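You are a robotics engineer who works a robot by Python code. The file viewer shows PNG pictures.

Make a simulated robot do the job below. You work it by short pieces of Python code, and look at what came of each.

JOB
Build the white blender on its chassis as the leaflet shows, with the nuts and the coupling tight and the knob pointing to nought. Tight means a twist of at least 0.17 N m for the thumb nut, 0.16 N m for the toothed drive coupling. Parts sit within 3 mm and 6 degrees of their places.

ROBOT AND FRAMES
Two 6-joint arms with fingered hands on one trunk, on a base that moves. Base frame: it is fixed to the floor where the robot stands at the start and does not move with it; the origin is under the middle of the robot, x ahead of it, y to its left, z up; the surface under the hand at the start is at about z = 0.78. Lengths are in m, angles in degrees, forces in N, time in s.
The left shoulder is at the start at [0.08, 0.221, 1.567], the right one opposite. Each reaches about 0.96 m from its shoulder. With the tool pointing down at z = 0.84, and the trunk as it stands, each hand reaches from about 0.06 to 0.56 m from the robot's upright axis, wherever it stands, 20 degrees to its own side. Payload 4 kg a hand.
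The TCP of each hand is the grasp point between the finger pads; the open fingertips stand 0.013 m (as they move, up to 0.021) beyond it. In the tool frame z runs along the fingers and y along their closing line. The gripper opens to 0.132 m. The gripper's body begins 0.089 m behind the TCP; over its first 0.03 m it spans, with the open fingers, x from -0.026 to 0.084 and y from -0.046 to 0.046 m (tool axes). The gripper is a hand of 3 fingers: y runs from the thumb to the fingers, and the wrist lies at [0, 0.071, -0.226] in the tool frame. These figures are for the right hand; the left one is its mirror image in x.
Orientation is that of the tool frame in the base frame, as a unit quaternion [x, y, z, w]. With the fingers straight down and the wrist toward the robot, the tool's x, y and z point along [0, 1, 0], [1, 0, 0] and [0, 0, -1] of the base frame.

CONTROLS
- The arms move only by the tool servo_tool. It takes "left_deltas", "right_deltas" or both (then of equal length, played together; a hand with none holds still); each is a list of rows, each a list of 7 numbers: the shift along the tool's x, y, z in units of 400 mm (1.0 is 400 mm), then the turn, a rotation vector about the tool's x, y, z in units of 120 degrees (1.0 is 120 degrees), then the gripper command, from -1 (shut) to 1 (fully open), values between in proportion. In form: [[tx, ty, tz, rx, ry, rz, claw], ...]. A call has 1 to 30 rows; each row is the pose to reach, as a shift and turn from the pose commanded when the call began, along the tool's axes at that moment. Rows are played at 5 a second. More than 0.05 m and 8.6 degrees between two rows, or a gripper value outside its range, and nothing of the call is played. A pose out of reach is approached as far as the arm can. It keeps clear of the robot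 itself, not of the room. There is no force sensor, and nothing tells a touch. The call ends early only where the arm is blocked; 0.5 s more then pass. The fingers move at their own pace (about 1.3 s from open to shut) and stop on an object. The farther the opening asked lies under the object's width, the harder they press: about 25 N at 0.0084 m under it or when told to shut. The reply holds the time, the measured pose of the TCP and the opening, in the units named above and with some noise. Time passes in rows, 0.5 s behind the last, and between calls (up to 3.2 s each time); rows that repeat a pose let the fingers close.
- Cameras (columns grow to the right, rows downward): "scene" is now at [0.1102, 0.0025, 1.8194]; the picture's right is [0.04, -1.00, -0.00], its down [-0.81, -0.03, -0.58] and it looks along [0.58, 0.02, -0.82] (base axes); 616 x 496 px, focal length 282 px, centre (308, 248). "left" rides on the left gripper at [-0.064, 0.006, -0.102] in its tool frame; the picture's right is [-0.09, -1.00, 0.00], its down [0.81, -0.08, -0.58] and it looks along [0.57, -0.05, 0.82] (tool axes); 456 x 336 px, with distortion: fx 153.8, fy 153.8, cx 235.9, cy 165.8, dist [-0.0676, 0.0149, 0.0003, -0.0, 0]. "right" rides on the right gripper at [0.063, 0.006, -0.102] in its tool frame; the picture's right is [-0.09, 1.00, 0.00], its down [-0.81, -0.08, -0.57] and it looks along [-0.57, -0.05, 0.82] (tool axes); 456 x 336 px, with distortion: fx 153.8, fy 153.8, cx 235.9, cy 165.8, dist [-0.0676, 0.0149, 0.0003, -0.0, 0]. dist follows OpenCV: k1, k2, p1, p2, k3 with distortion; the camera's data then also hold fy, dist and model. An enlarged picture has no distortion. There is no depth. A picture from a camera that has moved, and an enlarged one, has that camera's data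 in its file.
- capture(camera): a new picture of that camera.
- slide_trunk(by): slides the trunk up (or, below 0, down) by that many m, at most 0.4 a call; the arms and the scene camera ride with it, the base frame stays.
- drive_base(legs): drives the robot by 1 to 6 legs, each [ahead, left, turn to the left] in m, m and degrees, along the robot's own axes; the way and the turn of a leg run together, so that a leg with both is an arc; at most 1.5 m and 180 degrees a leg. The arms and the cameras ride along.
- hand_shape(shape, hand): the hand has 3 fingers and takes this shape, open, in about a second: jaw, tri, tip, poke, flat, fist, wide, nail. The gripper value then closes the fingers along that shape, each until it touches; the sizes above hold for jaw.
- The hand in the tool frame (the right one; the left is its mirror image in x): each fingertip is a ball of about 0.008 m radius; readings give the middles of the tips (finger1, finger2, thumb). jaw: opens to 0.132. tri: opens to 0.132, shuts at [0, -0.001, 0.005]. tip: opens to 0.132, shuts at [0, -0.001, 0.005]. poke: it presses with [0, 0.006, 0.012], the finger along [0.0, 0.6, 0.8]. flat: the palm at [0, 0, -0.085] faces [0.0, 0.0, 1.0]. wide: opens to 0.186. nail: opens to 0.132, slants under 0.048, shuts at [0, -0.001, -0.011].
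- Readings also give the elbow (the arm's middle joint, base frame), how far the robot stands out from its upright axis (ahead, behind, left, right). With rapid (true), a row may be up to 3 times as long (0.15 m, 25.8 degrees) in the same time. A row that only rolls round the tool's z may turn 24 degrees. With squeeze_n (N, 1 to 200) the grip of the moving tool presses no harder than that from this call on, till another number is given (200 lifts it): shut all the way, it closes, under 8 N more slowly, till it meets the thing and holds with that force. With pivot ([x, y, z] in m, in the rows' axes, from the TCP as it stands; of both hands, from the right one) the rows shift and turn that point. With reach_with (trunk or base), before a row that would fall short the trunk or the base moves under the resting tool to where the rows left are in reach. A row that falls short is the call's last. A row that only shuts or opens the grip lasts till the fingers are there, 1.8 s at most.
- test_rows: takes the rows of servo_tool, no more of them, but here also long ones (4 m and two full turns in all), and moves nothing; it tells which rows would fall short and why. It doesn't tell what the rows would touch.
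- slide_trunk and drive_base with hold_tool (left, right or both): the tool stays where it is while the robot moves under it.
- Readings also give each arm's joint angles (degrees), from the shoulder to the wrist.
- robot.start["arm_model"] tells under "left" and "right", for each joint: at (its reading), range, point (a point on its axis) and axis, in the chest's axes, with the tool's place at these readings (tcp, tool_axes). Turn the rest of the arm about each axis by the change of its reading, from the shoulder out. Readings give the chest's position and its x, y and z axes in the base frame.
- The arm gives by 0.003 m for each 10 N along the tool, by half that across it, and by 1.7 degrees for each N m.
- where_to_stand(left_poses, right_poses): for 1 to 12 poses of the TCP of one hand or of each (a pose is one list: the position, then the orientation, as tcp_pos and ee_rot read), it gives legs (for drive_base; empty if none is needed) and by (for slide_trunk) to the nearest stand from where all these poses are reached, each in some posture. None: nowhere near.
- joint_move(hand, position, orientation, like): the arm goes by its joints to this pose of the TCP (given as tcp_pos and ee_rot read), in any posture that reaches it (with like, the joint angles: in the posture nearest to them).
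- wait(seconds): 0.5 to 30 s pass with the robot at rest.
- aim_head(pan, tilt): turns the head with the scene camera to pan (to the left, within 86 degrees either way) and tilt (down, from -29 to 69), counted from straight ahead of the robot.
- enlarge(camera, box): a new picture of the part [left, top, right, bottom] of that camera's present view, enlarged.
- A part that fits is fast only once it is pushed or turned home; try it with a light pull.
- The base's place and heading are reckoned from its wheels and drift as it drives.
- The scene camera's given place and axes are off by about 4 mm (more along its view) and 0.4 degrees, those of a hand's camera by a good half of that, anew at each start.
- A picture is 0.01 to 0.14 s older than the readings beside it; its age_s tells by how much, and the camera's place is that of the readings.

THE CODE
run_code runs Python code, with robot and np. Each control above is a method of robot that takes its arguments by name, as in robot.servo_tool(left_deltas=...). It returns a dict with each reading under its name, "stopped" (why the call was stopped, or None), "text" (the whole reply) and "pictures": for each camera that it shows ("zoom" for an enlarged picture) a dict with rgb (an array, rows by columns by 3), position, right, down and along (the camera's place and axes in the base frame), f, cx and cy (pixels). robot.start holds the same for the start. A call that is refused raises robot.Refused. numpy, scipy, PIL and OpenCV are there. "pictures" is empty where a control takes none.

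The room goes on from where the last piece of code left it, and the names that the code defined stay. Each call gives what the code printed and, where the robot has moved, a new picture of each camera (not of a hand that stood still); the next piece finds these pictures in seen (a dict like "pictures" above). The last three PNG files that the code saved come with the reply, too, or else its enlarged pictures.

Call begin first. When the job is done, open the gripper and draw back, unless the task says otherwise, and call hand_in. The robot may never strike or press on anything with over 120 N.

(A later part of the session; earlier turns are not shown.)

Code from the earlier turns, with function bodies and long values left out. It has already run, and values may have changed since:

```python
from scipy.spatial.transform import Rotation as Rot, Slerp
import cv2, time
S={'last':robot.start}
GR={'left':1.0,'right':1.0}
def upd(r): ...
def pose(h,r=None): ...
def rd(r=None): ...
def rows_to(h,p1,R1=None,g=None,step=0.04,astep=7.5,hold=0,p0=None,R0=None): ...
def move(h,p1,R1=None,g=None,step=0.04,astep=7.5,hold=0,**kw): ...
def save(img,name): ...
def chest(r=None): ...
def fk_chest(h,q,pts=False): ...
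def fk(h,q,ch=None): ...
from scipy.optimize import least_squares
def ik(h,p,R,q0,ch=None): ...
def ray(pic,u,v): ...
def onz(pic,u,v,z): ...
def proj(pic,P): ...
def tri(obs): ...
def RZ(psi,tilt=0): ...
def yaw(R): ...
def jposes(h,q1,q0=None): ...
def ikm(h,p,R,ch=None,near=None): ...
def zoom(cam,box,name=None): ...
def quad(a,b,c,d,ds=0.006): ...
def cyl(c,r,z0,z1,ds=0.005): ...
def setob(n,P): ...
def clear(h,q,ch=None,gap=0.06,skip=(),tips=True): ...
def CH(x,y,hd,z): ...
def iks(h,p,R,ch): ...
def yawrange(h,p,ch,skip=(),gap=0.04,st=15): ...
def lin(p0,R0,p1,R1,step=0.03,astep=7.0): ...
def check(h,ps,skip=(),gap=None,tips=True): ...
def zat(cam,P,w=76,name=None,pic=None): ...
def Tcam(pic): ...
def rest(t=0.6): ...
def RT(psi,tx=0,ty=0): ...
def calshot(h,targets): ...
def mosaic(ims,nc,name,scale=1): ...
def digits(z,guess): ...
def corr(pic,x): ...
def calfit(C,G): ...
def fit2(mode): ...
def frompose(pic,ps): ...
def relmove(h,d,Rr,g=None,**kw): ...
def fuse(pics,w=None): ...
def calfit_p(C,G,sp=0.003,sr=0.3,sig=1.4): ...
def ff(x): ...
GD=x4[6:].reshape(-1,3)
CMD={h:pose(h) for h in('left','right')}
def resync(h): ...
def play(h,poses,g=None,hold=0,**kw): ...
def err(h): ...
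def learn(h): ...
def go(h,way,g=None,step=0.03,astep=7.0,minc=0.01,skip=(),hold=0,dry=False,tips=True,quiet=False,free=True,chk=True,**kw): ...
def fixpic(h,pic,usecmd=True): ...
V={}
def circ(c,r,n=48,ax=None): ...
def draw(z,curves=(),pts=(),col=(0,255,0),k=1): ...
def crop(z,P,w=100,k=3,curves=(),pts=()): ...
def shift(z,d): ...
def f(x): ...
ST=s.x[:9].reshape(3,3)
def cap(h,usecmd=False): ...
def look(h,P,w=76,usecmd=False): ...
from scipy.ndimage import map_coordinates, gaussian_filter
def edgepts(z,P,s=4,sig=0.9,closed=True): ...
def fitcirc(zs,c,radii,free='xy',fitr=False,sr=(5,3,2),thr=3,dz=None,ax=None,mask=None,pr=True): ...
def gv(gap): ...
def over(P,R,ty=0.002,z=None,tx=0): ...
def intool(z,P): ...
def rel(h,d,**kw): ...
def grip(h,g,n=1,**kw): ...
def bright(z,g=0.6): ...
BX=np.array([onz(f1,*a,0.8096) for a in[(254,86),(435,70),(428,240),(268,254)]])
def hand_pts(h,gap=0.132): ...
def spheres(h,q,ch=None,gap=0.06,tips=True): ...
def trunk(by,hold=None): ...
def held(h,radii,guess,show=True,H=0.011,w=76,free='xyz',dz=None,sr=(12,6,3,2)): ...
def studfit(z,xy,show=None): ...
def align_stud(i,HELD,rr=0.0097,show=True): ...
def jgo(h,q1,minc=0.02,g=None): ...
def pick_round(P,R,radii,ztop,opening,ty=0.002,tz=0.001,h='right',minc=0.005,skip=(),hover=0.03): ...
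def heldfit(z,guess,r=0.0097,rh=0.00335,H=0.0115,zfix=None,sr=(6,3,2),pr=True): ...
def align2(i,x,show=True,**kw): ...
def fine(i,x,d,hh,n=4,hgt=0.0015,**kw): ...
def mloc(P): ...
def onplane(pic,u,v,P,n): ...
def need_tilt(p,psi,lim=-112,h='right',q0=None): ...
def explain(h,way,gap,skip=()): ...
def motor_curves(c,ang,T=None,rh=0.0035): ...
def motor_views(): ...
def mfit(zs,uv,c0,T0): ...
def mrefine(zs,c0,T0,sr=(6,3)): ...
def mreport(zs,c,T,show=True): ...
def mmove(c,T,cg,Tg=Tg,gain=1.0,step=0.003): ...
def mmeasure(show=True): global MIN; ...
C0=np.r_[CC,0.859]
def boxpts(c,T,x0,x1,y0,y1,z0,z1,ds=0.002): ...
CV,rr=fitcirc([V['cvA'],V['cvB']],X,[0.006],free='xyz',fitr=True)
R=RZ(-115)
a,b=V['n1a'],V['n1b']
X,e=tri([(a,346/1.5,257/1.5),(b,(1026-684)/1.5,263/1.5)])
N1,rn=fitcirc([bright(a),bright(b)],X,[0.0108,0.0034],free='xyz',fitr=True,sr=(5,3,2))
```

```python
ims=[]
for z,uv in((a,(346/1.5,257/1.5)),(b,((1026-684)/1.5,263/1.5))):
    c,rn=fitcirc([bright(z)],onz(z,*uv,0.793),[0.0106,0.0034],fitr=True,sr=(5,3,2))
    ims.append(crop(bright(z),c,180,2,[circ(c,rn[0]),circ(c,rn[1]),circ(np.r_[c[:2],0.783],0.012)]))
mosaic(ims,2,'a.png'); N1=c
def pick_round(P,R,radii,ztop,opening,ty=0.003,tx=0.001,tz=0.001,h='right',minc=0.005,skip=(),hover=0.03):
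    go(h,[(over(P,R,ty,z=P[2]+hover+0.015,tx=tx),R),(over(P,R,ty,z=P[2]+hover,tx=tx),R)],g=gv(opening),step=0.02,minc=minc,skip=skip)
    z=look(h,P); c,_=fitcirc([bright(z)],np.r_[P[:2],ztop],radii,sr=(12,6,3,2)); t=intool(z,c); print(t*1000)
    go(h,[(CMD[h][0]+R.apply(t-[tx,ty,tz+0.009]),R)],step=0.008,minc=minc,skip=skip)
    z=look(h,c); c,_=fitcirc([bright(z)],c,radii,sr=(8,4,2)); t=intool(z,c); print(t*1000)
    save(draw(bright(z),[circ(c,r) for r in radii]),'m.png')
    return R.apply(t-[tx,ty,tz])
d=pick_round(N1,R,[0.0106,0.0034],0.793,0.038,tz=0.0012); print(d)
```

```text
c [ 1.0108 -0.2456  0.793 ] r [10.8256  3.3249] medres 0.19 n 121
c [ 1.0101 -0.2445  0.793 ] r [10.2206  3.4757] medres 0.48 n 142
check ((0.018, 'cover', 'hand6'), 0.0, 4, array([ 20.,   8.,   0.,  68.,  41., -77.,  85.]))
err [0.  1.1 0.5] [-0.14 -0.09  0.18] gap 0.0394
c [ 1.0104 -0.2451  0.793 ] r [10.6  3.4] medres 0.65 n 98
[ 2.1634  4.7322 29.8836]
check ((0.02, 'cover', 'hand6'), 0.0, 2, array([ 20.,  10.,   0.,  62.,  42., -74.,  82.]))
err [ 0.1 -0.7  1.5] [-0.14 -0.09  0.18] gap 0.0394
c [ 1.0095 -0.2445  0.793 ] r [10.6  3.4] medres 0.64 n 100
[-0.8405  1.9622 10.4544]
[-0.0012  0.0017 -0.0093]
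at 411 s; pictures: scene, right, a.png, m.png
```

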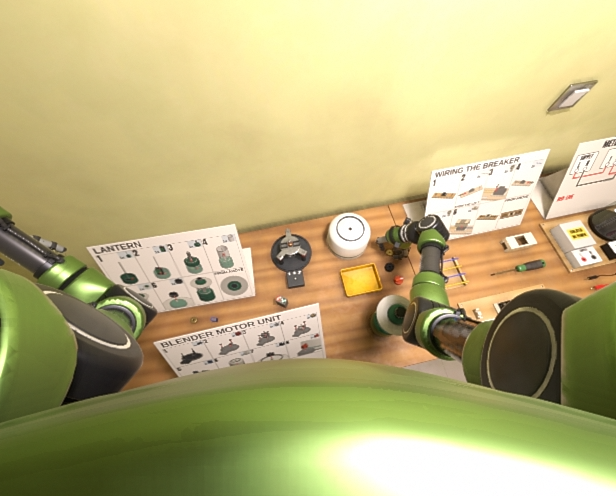

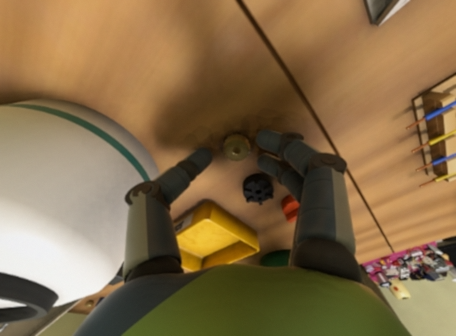

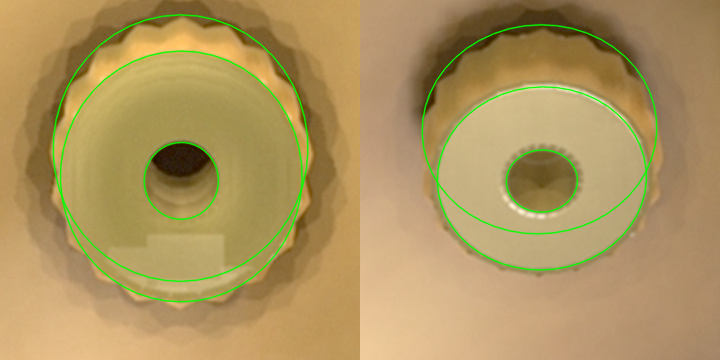

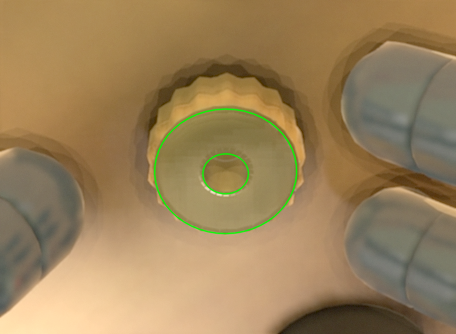

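```python
rel('right',d*[0.8,0.8,1],step=0.004,free=False)
grip('right',gv(0.026),2,squeeze_n=10)
grip('right',gv(0.0152),3)
rel('right',[0,0,0.005],step=0.003); r=rest(1.5); print(r['right_fingertips'])
rel('right',[0,0,0.02],step=0.006)
NK=dict(r=0.0107,rh=0.0034,H=0.0105)
def nutfit(z,guess,sr=(6,3,2),zfix=None,pr=True):
    p,Rt=z['tool']; zb=bright(z); a=np.arange(72)*5.0
    inr=lambda lo,hi:((a-lo)%360<=(hi-lo)%360)
    M=[inr(-70,15)|inr(70,110)|inr(140,250),a>=0,inr(-70,10)]
    def cs(x):
        T=Rt*Rot.from_rotvec([x[3],x[4],0]); c=p+Rt.apply(x[:3])
        return [circ(c,0.0107,72,T),circ(c,0.0034,72,T),circ(c+T.apply([0,0,0.0095]),0.0116,72,T)]
    x=np.r_[guess[:3],0,0] if len(guess)==3 else np.array(guess,float)
    for s in sr:
        E=[edgepts(zb,C_,s+(3 if j==2 else 0)) for j,C_ in enumerate(cs(x))]
        def f(x): return np.concatenate([((proj(z,C_)-e)*n).sum(1)*m*np.clip(g/3-0.7,0,1)*w for C_,(e,n,g),m,w in zip(cs(x),E,M,(1,0.4,0.35))]+[[0 if zfix is None else (x[2]-zfix)/0.0003],x[3:]/0.04])
        o=least_squares(f,x,x_scale=[.001,.001,.001,.02,.02],loss='cauchy',f_scale=0.9); x=o.x
    b=x[:3]+Rot.from_rotvec([x[3],x[4],0]).apply([0,0,0.0105])
    if pr: print('top',(x[:3]*1000).round(2),'tilt',np.degrees(x[3:]).round(1),'bottom',(b*1000).round(2))
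    return x,b,cs(x)
z=look('right',CMD['right'][0]); x,b,cs=nutfit(z,[0.001,0.003,0.0012],sr=(10,6,3,2)); P=z['tool'][0]
mosaic([crop(bright(z),P-[0,0,0.004],240,2),crop(bright(z),P-[0,0,0.004],240,2,cs)],2,'m.png')
```

```text
err [ 0.1 -0.1 -0.5] [-0.11 -0.07  0.14] gap 0.0394
gap 0.0261 [[0.0115, 0.0212, 0.0054], [-0.012, 0.0209, 0.0053], [-0.0006, -0.0223, 0.0042]] 
gap 0.016 [[0.0113, 0.0165, 0.0046], [-0.0115, 0.0137, 0.0054], [0.0006, -0.0154, 0.0039]] 
err [ 0.6  0.2 -0.7] [-0.11 -0.07  0.14] gap 0.0166
[[0.0113, 0.0165, 0.0046], [-0.0122, 0.0147, 0.0051], [0.0, -0.0165, 0.0033]]
err [ 1.7 -0.6 -0.5] [ 0.02 -0.08  0.11] gap 0.0161
top [1.08 1.98 0.09] tilt [ 0.5 -1.2] bottom [ 0.86  1.89 10.59]
at 420 s; pictures: scene, right, m.png
```

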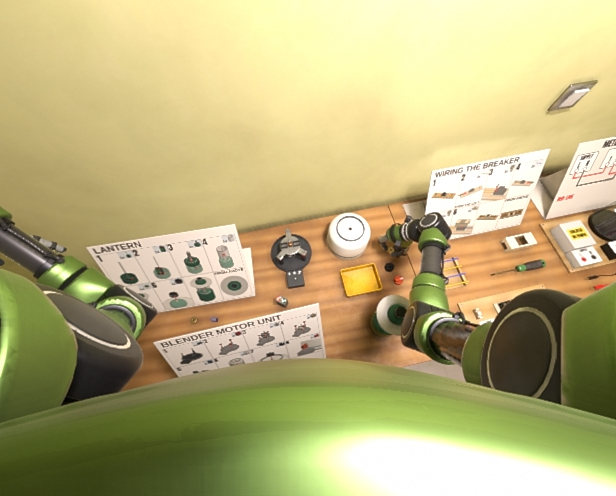

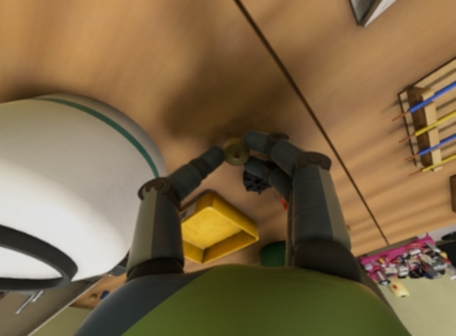

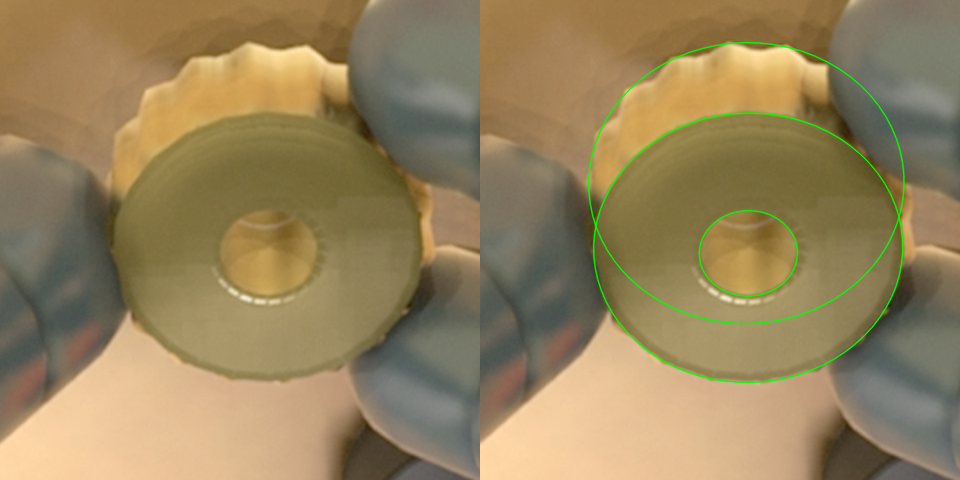

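```python
R=RZ(-45); tgt=ST[0]+[0,0,0.026]-R.apply(b)
go('right',[(CMD['right'][0]*[1,1,0]+[0,0,0.88],None),([0.96,-0.17,0.90],RT(-95)),([0.95,-0.03,0.915],RT(-65)),(tgt+[-0.01,-0.01,0.008],R),(tgt,R)],step=0.018,astep=5,minc=0.008)
def nutlook(i,x,tipuv=None):
    z=look('right',ST[i]+[0,0,0.003]); x,b,cs=nutfit(z,x); hb=z['tool'][0]+z['tool'][1].apply(b)
    mosaic([crop(bright(z),ST[i]+[0,0,0.003],300,2,[circ(ST[i],0.0019),circ(np.r_[ST[i][:2],0.859],0.0035)]+cs)],1,'m.png')
    print('model stud - held, tool',(z['tool'][1].inv().apply(ST[i]-hb)*1000).round(2))
    return z,x,b,hb
z,x,b,hb=nutlook(0,x)
```

```text
check ((0.026, 'cover', 'hand6'), 0.0, 5, array([ -24.,   16.,    0.,   73.,   38., -103.,   73.]))
err [0.7 2.3 1.8] [-0.06 -0.15  0.03] gap 0.0161
top [-2.52  1.7   6.44] tilt [ 1.9 -0.3] bottom [-2.57  1.36 16.94]
model stud - held, tool [ 1.73  1.2  20.83]
at 426 s; pictures: scene, right, m.png
```

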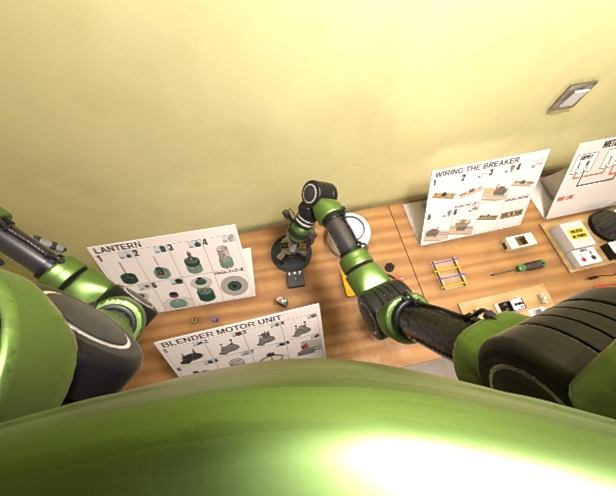

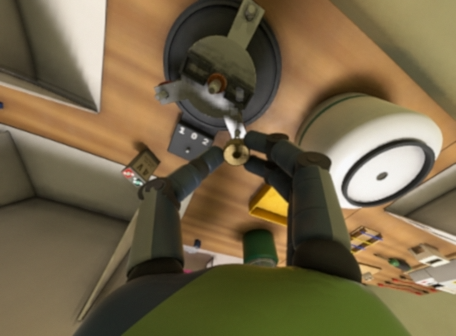

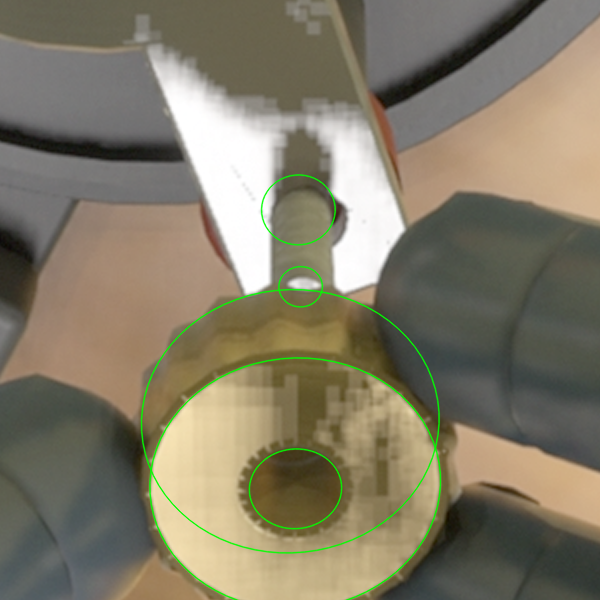

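```python
NB=np.array([-0.0002,0.0018,0.0123])
def nutlook(i,NB,k=2,w=260):
    z=look('right',ST[i]+[0,0,-0.001]); p,Rt=z['tool']; hb=p+Rt.apply(NB); T=Rt
    top=hb+[0,0,0.0105]; base=np.r_[hb[:2],0.859]
    cs=[circ(top,0.0109),circ(top,0.0034),circ(base,0.003)]
    sides=[np.array([base+Rt.apply([0,s*0.003,0]),hb+Rt.apply([0,s*0.003,0])]) for s in(1,-1)]
    mosaic([crop(bright(z),ST[i]+[0,0,-0.001],w,k),crop(bright(z),ST[i]+[0,0,-0.001],w,k,cs+sides)],2,'m.png')
    a=proj(z,np.array([base,base+Rt.apply([0.001,0,0]),base+Rt.apply([0,0.001,0])]))
    print('model stud - held, tool',(Rt.inv().apply(ST[i]-hb)*1000).round(2),'px/mm x',((a[1]-a[0])*k).round(1),'y',((a[2]-a[0])*k).round(1))
    return z
rel('right',R.apply([-0.0015,0.00095,0.0225]),step=0.008)
z=nutlook(0,NB)
```

```text
err [ 2.2 -0.4  1.2] [-0.05 -0.12 -0.08] gap 0.0161
model stud - held, tool [ 1.19 -2.3   3.4 ] px/mm x [ -1.1 -10.8] y [11.7 -1.1]
at 428 s; pictures: scene, right, m.png
```

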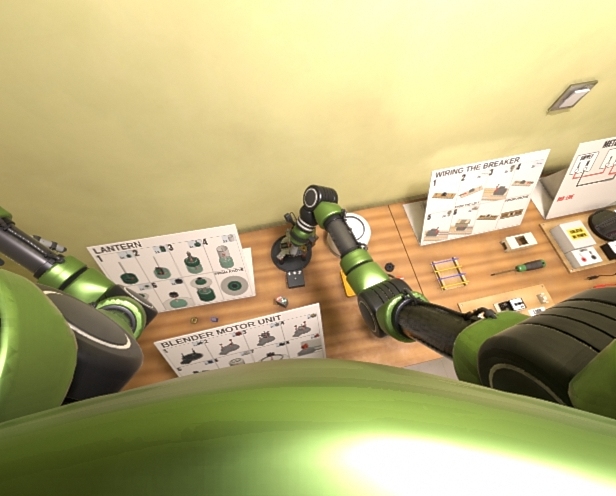

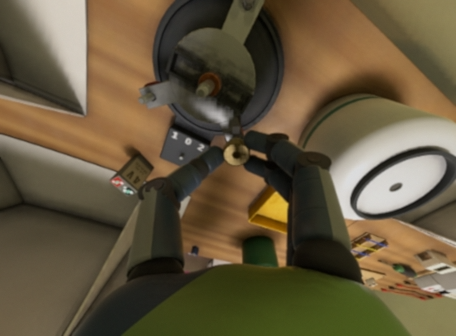

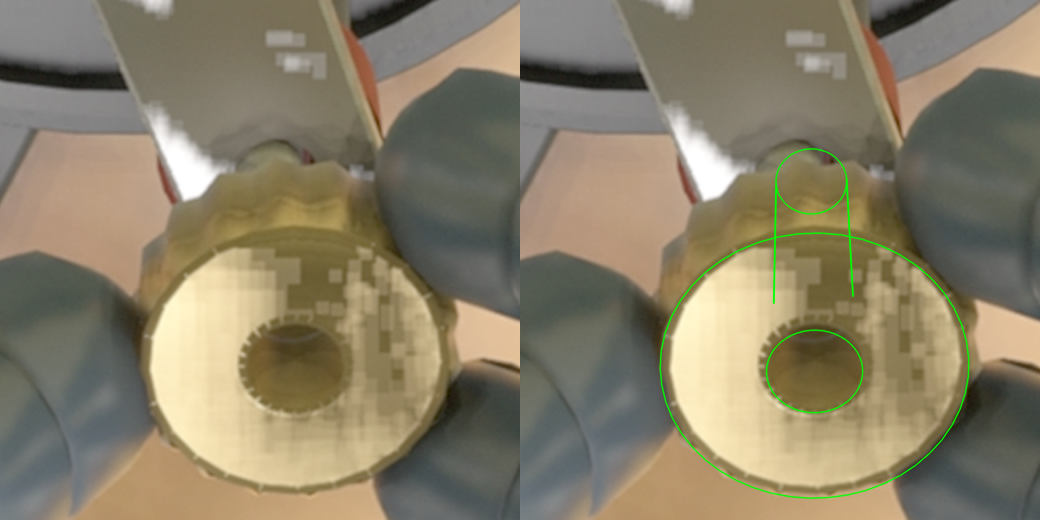

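```python
NB=np.array([0.0001,0.0018,0.0123])
rel('right',R.apply([0.0001,-0.0016,0.001]),step=0.002)
z=nutlook(0,NB)
```

```text
err [ 2.6 -0.6 -0.5] [-0.04 -0.1  -0.07] gap 0.0161
model stud - held, tool [ 0.48 -0.7   0.91] px/mm x [ -1.2 -11. ] y [11.9 -1.1]
at 429 s; pictures: scene, m.png
```

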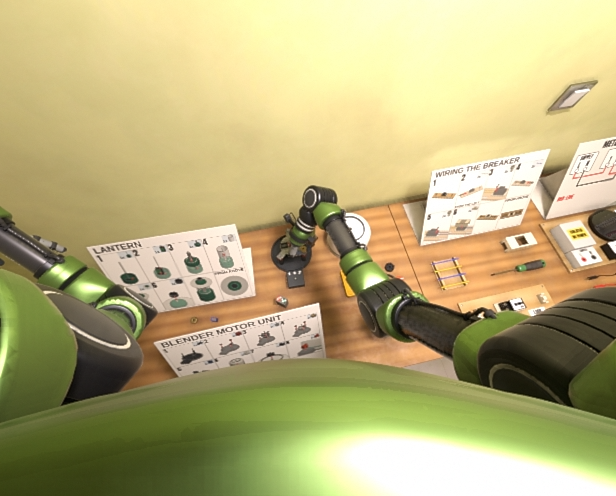

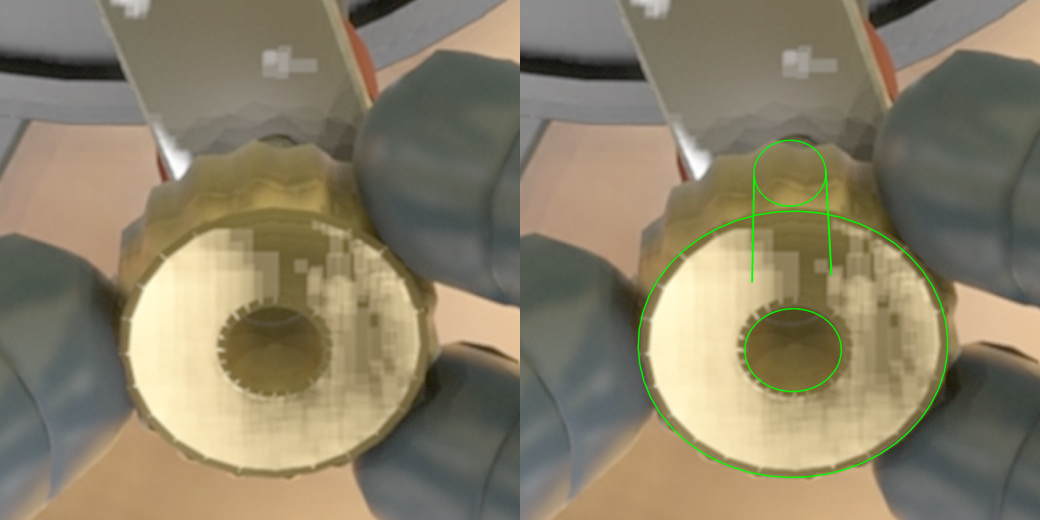

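```python
rel('right',R.apply([-0.0002,-0.0002,0.0025]),step=0.001,free=False)
z1=look('right',ST[0]); print(z1['tool'][0])
rel('right',R.apply([0,0,0.002]),step=0.001,free=False)
z2=look('right',ST[0]); print(z2['tool'][0])
def nc(z,w=240,k=2):
    p,Rt=z['tool']; top=p+Rt.apply(NB-[0,0,0.0105]); return crop(bright(z),top-[0,0,0.004],w,k,[circ(top,0.0109)])
mosaic([nc(z1),nc(z2)],2,'m.png')
```

```text
err [ 1.2 -0.5 -0.3] [-0.03 -0.08 -0.05] gap 0.0161
[0.9831 0.08   0.8876]
err [ 0.2 -0.9 -0.1] [-0.03 -0.08 -0.05] gap 0.0165
[0.9824 0.0796 0.8851]
at 432 s; pictures: scene, right, m.png
```

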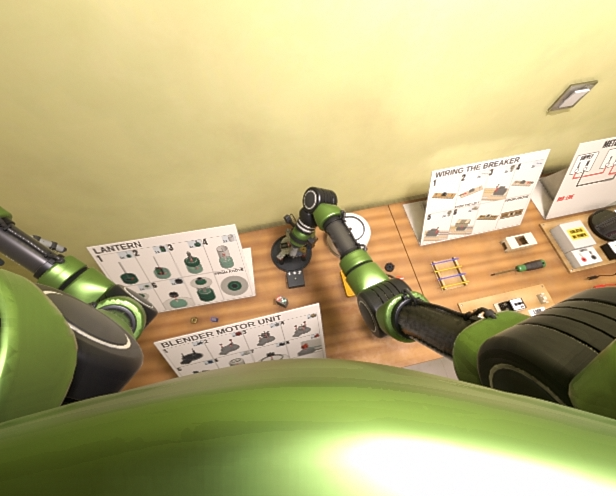

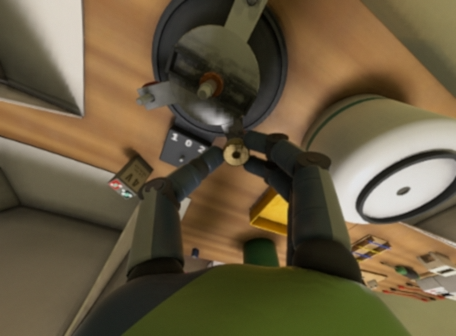

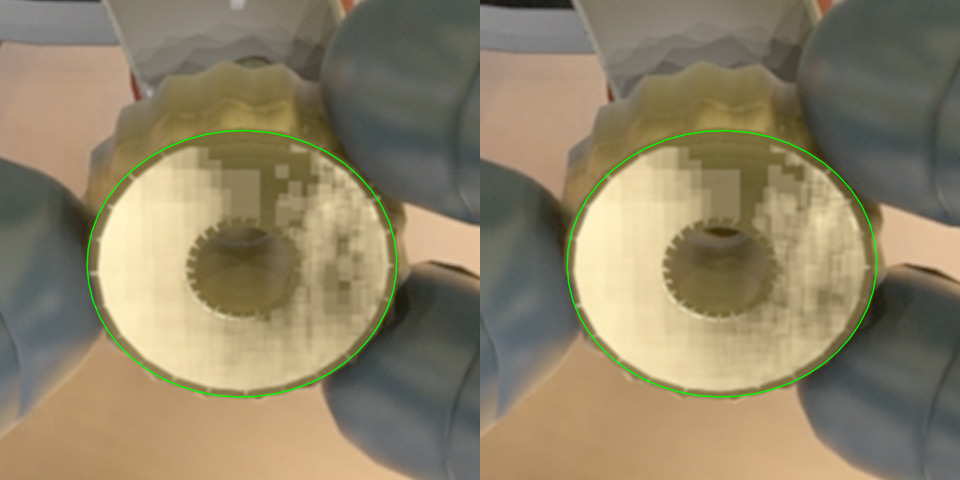

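```python
ims=[]
for k in range(2):
    rel('right',[0,0,-0.0015],step=0.001,free=False); z=look('right',ST[0]); print(z['tool'][0],S['last']['right_fingertips']); ims.append(nc(z))
mosaic(ims,2,'m.png')
```

```text
err [ 0.9 -0.2 -0.3] [-0.03 -0.08 -0.05] gap 0.0174
[0.9827 0.08   0.8832] [[0.0113, 0.0165, 0.0046], [-0.0122, 0.0132, 0.0042], [-0.0001, -0.0168, 0.004]]
err [0.1 1.6 0.4] [-0.03 -0.08 -0.05] gap 0.0168
[0.9825 0.0815 0.8818] [[0.0121, 0.0168, 0.0049], [-0.0126, 0.0159, 0.0047], [-0.0001, -0.0168, 0.004]]
at 435 s; pictures: scene, right, m.png
```

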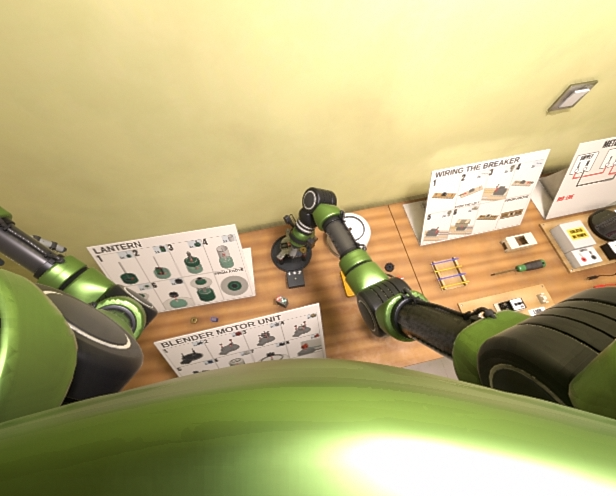

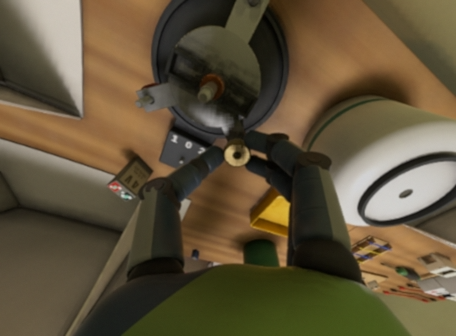

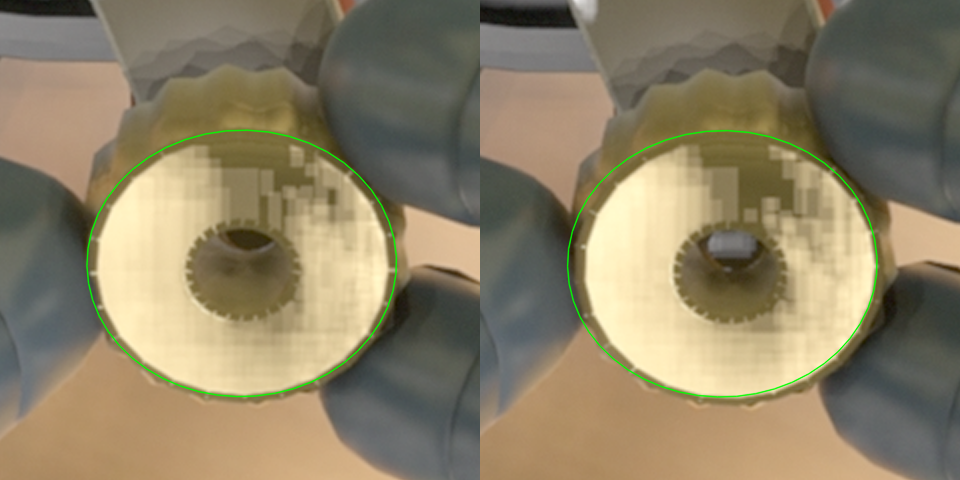

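```python
ims=[]
rel('right',R.apply([0,0.0005,0.0]),free=False)
for k in range(3):
    rel('right',[0,0,-0.002],step=0.001,free=False); z=look('right',ST[0]); print(z['tool'][0],S['last']['right_fingertips']); ims.append(nc(z,220))
    if err('right')[0][2]>2.2: break
mosaic(ims,3,'m.png')
```

```text
err [-0.1  1.   0.5] [-0.03 -0.08 -0.05] gap 0.0171
err [-0.3  0.7 -0.4] [-0.03 -0.08 -0.05] gap 0.0171
[0.9824 0.0804 0.8798] [[0.0117, 0.0163, 0.0055], [-0.0125, 0.0151, 0.0057], [0.0005, -0.0159, 0.0029]]
err [-0.  -0.2 -0.9] [-0.03 -0.08 -0.05] gap 0.0171
[0.9824 0.0796 0.8773] [[0.0117, 0.0163, 0.0055], [-0.0125, 0.0151, 0.0057], [0.0005, -0.0159, 0.0029]]
err [-0.1  0.6 -0.8] [-0.03 -0.08 -0.05] gap 0.0166
[0.9823 0.0797 0.8754] [[0.0117, 0.0163, 0.0055], [-0.0125, 0.0151, 0.0057], [0.0005, -0.0159, 0.0029]]
at 441 s; pictures: scene, right, m.png
```

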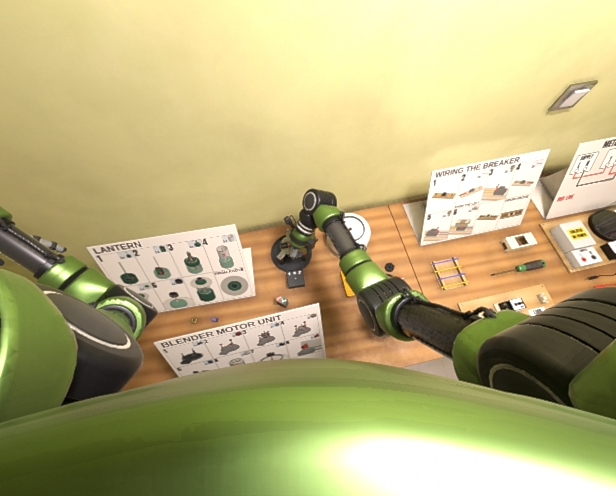

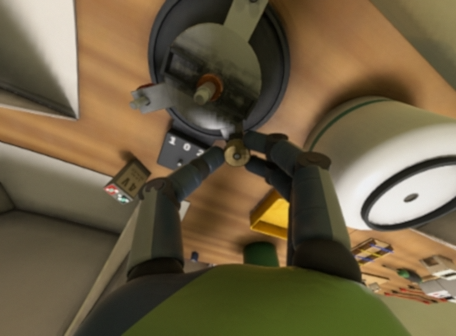

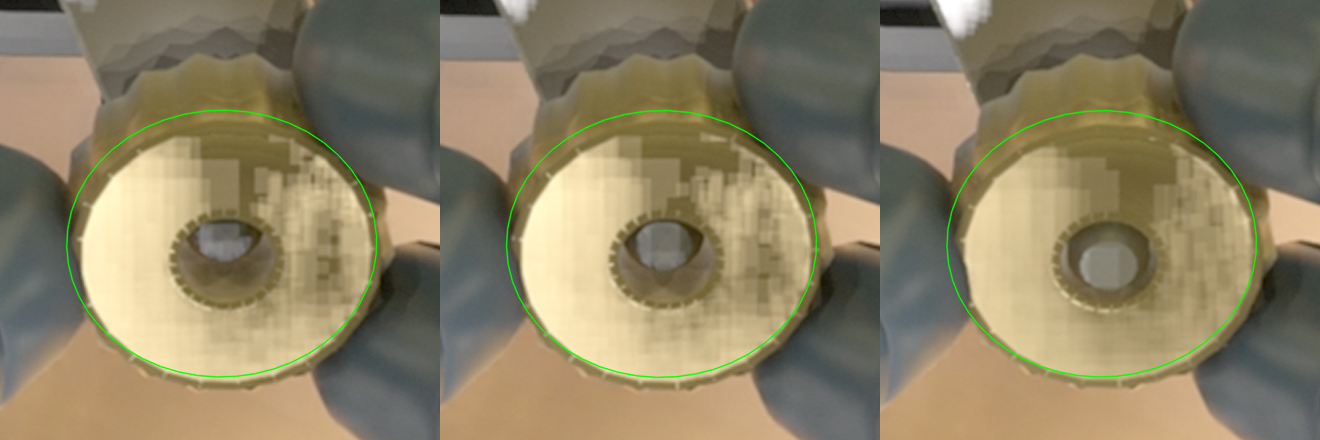

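```python
ims=[]
rel('right',R.apply([-0.0005,0.0002,0.0]),free=False,quiet=True)
for k in range(3):
    rel('right',[0,0,-0.0015],step=0.001,free=False); z=look('right',ST[0]); print(z['tool'][0],S['last']['right_fingertips']); ims.append(nc(z,220))
    if err('right')[0][2]>2.0: break
mosaic(ims,3,'m.png')
```

```text
err [ 0.2 -1.8  1.7] [ 0.01 -0.18 -0.05] gap 0.0159
[0.9823 0.0781 0.8755] [[0.012, 0.0157, 0.0064], [-0.0125, 0.0151, 0.0057], [-0.0002, -0.0176, 0.0044]]
err [-0.3  0.5  1.5] [0.03 0.07 0.05] gap 0.0163
[0.9826 0.0788 0.8746] [[0.0119, 0.0162, 0.005], [-0.0113, 0.0141, 0.0053], [0.0001, -0.0159, 0.0039]]
err [-0.3  0.4  2.3] [ 0.03  0.07 -0.05] gap 0.0163
[0.9823 0.0795 0.8737] [[0.0119, 0.0162, 0.005], [-0.0113, 0.0141, 0.0053], [0.0007, -0.0161, 0.0035]]
at 447 s; pictures: scene, m.png
```

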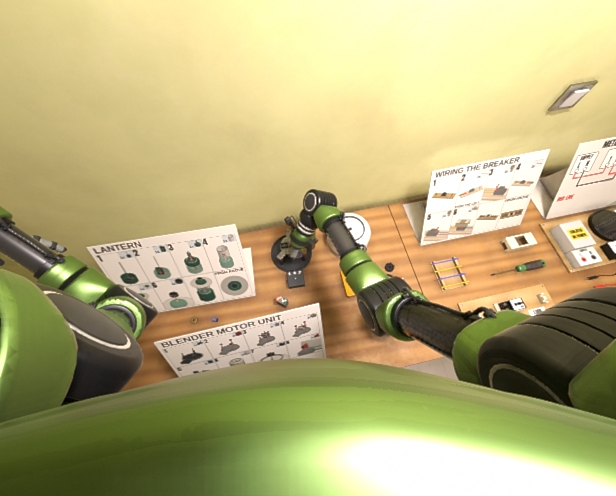

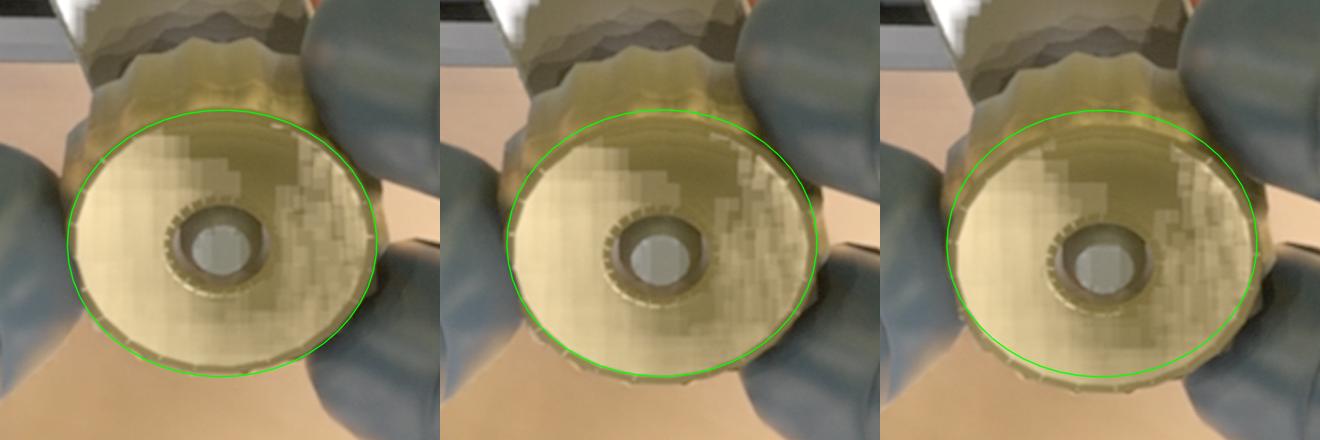

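```python
PIV=np.array([0,0.0022,0])
def turn(h,dpsi,dz=0,astep=8,piv=None,g=None,**kw):
    piv=PIV if piv is None else piv
    p0,R0=CMD[h]; c=p0+R0.apply(piv); n=int(np.ceil(abs(dpsi)/astep)); ps=[]
    for k in range(1,n+1):
        R=Rot.from_euler('z',dpsi*k/n,degrees=True)*R0; ps.append((c+[0,0,dz*k/n]-R.apply(piv),R))
    return play(h,ps,g,**kw)
rel('right',[0,0,0.001],free=False,quiet=True)
turn('right',-50,dz=-0.0002,astep=5); rest(0.5); print(*err('right'))
z1=look('right',ST[0]); print(z1['tool'][0],S['last']['right_fingertips'])
rel('right',[0,0,0.005],step=0.001,free=False)
z2=look('right',ST[0]); print(z2['tool'][0],S['last']['right_fingertips'])
mosaic([nc(z1,260),nc(z2,260)],2,'m.png')
```

```text
[-0.7  0.5  0.5] [-0.04 -0.09 -0.36]
[0.9836 0.0803 0.8731] [[0.0124, 0.0156, 0.0049], [-0.0125, 0.014, 0.0043], [-0.0001, -0.0159, 0.0022]]
err [-0.6 -0.7 -1.6] [-0.15  0.15 -0.25] gap 0.0171
[0.9834 0.0794 0.8755] [[0.0124, 0.0156, 0.0049], [-0.0125, 0.014, 0.0043], [-0.0002, -0.0172, 0.0048]]
at 453 s; pictures: scene, right, m.png
```

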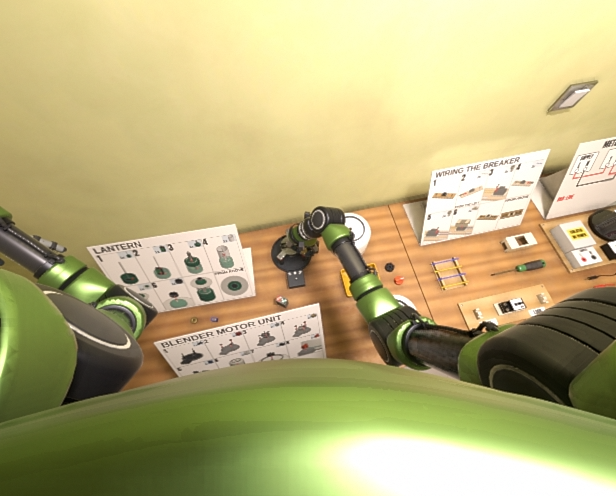

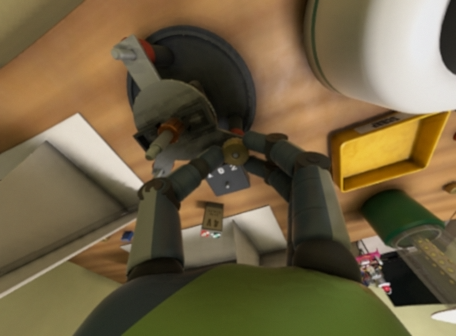

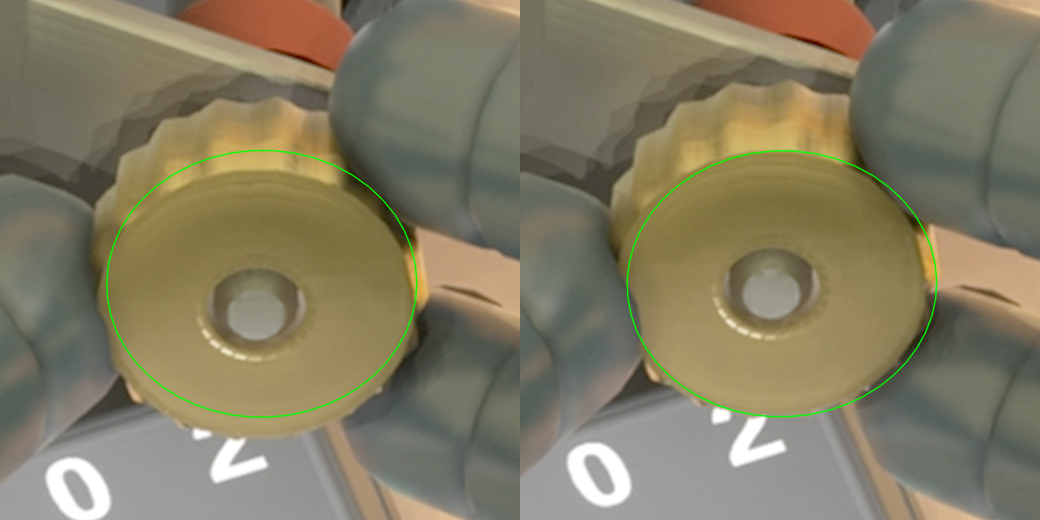

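```python
def playg(h,seq,**kw):
    "seq of (p,R,g), at most 30"
    p0,R0=CMD[h]
    rows=[[float(x) for x in list(R0.inv().apply(p-p0)/0.4)+list(np.degrees((R0.inv()*R).as_rotvec())/120)+[g]] for p,R,g in seq]
    r=upd(robot.servo_tool(**{h+'_deltas':rows},**kw)); CMD[h]=seq[-1][:2]; GR[h]=seq[-1][2]
    if r['stopped'] or 'out of reach' in r['text']:
        print('STOP',r['stopped'],[l for l in r['text'].split('\n') if 'reach' in l]); resync(h); raise Exception('stopped')
    return r
def stroke(ang,gopen,gclose,dz=0,dzback=0,h='right',astep=8,dxy=(0,0),**kw):
    "open, turn back by -ang, close, turn by ang"
    p0,R0=CMD[h]; c=p0+R0.apply(PIV); n=int(np.ceil(abs(ang)/8)); m=int(np.ceil(abs(ang)/astep)); go_,gc=gv(gopen),gv(gclose); d0=np.r_[dxy,dzback]
    def P(a,d): R=Rot.from_euler('z',a,degrees=True)*R0; return (c+d-R.apply(PIV),R)
    seq=[(p0,R0,go_)]*2+[P(-ang*k/n,d0*k/n)+(go_,) for k in range(1,n+1)]; seq+=[seq[-1]]
    seq+=[P(-ang,d0)+(gc,)]*2+[P(-ang+ang*k/m,d0+[0,0,dz*k/m])+(gc,) for k in range(1,m+1)]
    if len(seq)>30: playg(h,seq[:n+5],**kw); return playg(h,seq[n+5:])
    return playg(h,seq,**kw)
rel('right',[0,0,-0.002],free=False,quiet=True)
t0=time.time()
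for k in range(6):
    r=stroke(-58,0.028,0.0148,dz=-0.0002); print(*err('right'),r['right_finger_gap'])
print(time.time()-t0)
rest(0.5); z=look('right',ST[0]); print(z['tool'][0]); mosaic([nc(z2,260),nc(z,260)],2,'m.png')
```

```text
[-0.5 -0.6  0.7] [0.31 0.24 0.09] 0.0161
[-0.6  0.   0.4] [ 0.19  0.13 -0.13] 0.0173
[0.3 0.4 1.1] [ 0.42  0.12 -0.02] 0.016
[-0.2 -0.6  0.3] [0.09 0.25 0.09] 0.015
[ 0.7 -0.9  0.4] [ 0.08  0.14 -0.02] 0.0186
[-1.   1.   0.3] [ 0.08  0.02 -0.02] 0.0171
88.25278544425964
[0.984  0.0807 0.8744]
at 493 s; pictures: scene, m.png
```

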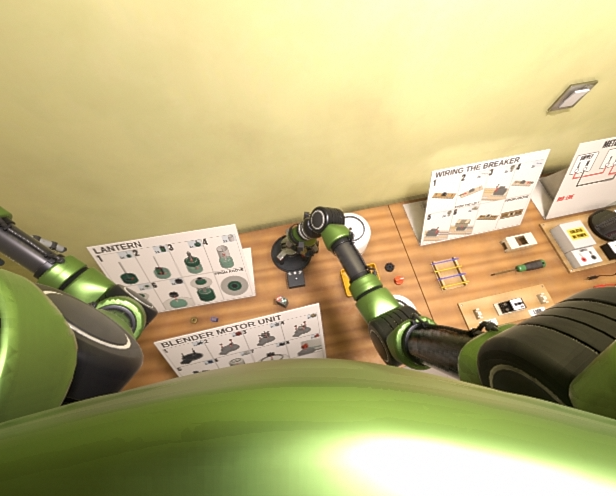

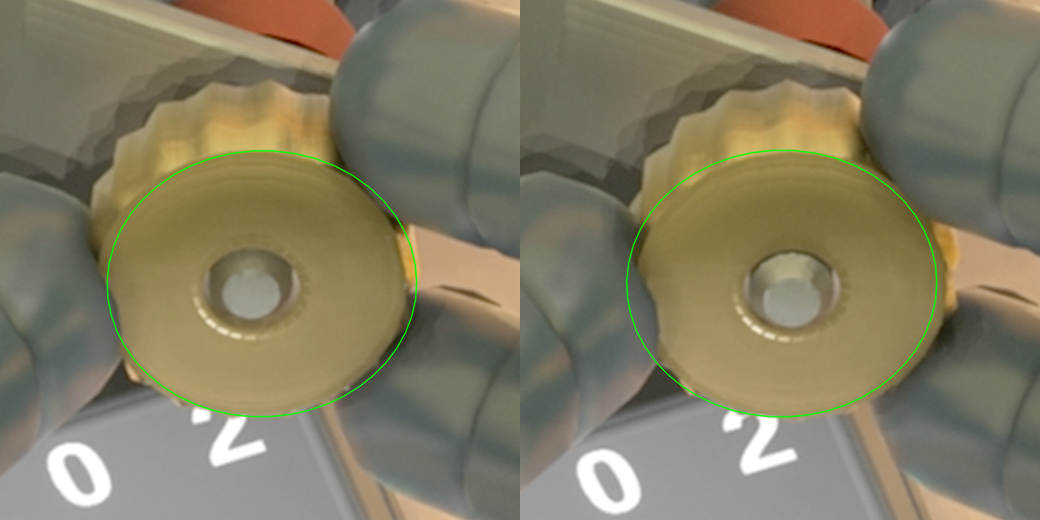

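```python
def small(z,w=200,k=2):
    p,Rt=z['tool']; return crop(bright(z),p+Rt.apply([0,0.002,0.004]),w,k)
ims=[small(z)]
for k in range(12):
    r=stroke(-58,0.028,0.0148,dz=-0.00016); print(*err('right'),r['right_finger_gap'])
    if k%4==3: rest(0.5); z=look('right',ST[0]); ims.append(small(z))
print(z['tool'][0]); mosaic(ims,4,'m.png',0.8)
pic=cap('right'); save(draw(pic,[circ(P,0.003) for P in ST]+[BX],k=2),'a.png')
```

```text
[-0.7  0.7  0.4] [0.09 0.25 0.09] 0.0188
[-1.1  0.6  0.3] [0.1  0.48 0.09] 0.0169
[-1.2 -0.7  1.2] [ 0.31  0.24 -0.36] 0.0182
[-1.3 -1.   0.9] [-0.03  0.26 -0.02] 0.0161
[-0.   0.3  1.7] [-0.03  0.26 -0.25] 0.0162
[ 0.3 -0.1 -0.6] [-0.03  0.26 -0.02] 0.0178
[ 0.4 -0.5 -0.3] [-0.03  0.26 -0.25] 0.0195
[-0.2 -0.6  0.5] [-0.04  0.03 -0.25] 0.016
[-0.5 -0.3  0.1] [ 0.19  0.13 -0.02] 0.0168
[-0.7 -0.7  1. ] [-0.03  0.14 -0.13] 0.0164
[-0.6  0.2 -0.6] [0.43 0.24 0.09] 0.0178
[ 0.4 -1.7  0.9] [0.08 0.14 0.09] 0.0165
[0.9845 0.0789 0.8729]
at 570 s; pictures: scene, m.png, a.png
```

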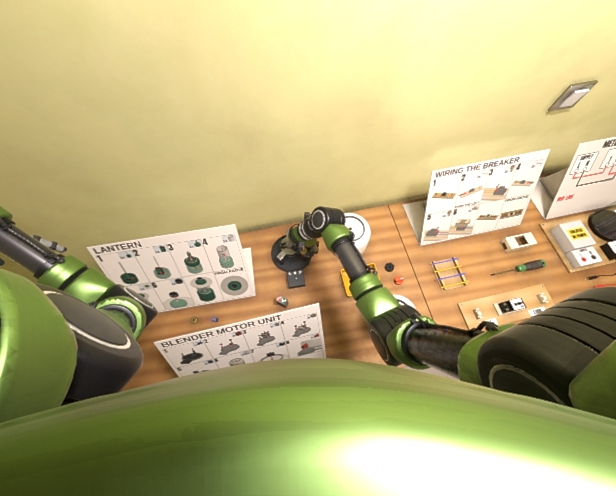

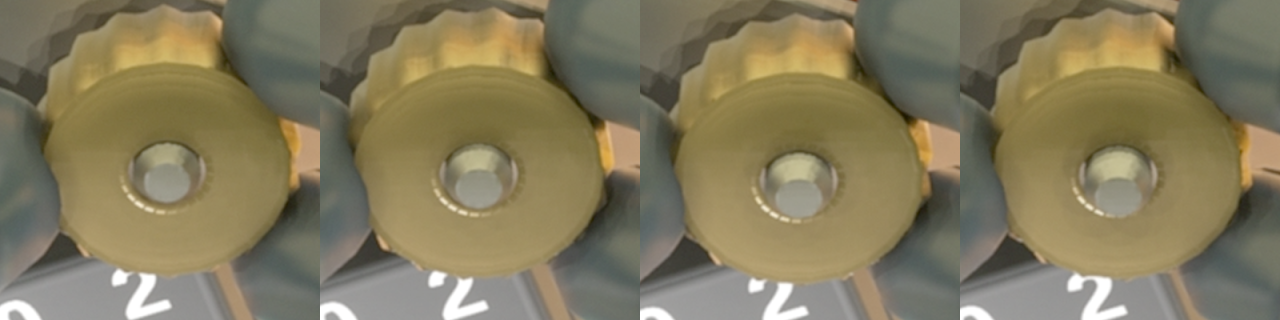

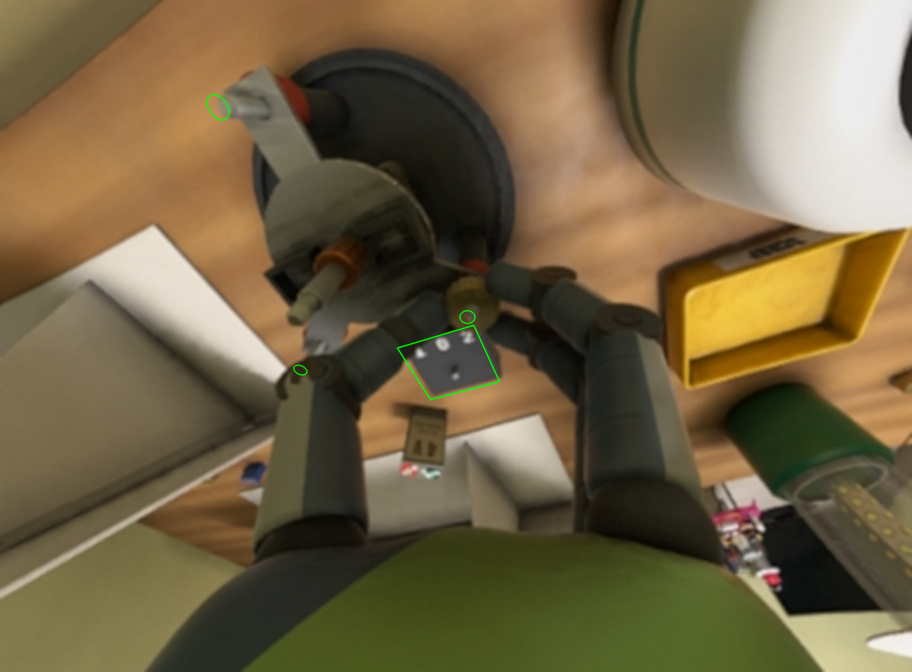

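```python
za=look('right',ST[2]); zb_=look('right',GD[1]); zc=look('right',C0+[0,0,0.05])
mosaic([draw(bright(za),[circ(ST[2],0.002)]),draw(bright(zb_),[BX],list(GD)),draw(bright(zc),[circ(C0+[0,0,0.05],0.002)])],3,'m.png')
```

```text
at 570 s; pictures: m.png
```

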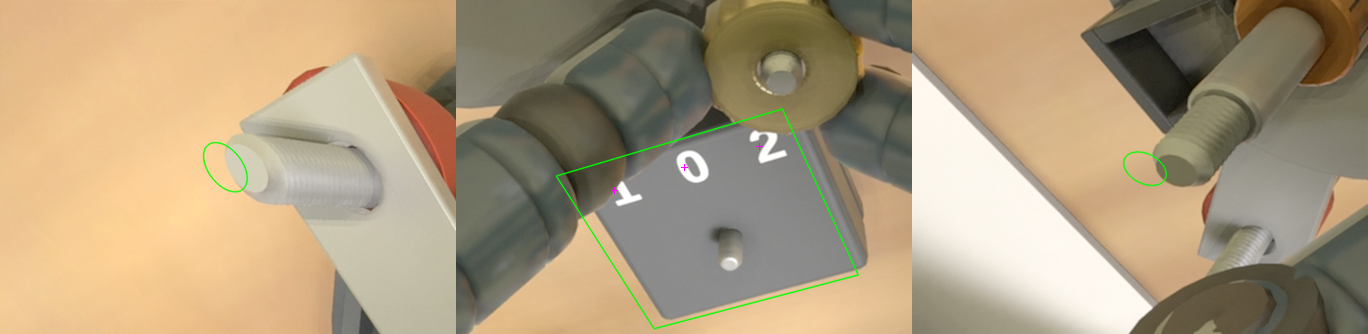

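```python
def knurl(z,x0=None,rows=False):
    "unwrap the nut's side as seen, in tool angles"
    p,Rt=z['tool']; x,b,cs=nutfit(z,[0.0005,0.002,0.001] if x0 is None else x0,zfix=0.001,pr=False,sr=(10,6,3))
    c=p+Rt.apply(x[:3]); a=np.radians(np.arange(-75,25,0.25)); out=[]
    g=bright(z)['rgb'].astype(float)
    for dz in np.linspace(0.001,0.0115,36):
        P=c+Rt.apply(np.c_[0.0115*np.cos(a),0.0115*np.sin(a),a*0+dz]); uv=proj(z,P)
        out.append(np.stack([map_coordinates(g[...,k],[uv[:,1],uv[:,0]],order=1) for k in range(3)],-1))
    return np.repeat(np.array(out)[::-1],2,0),x
ims=[]
def kn(label):
    rest(0.5); z=look('right',ST[0]); U,x=knurl(z); U=np.ascontiguousarray(U.astype('uint8')); cv2.putText(U,label,(2,68),0,0.4,(255,0,0),1); ims.append(U); return z
kn('end'); grip('right',gv(0.028),2); kn('open'); turn('right',58); kn('back'); grip('right',gv(0.0148),2); kn('closed')
for k in range(8):
    turn('right',-58/8); kn('t%d'%(k+1))
mosaic(ims,2,'m.png',1.5)
```

```text
gap 0.0288 [[0.0116, 0.0226, 0.0046], [-0.0124, 0.0206, 0.0047], [0.0, -0.0214, 0.0043]] 
gap 0.0199 [[0.0118, 0.0166, 0.0055], [-0.0122, 0.0149, 0.0043], [0.0001, -0.0149, 0.0018]]
at 586 s; pictures: scene, m.png
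```

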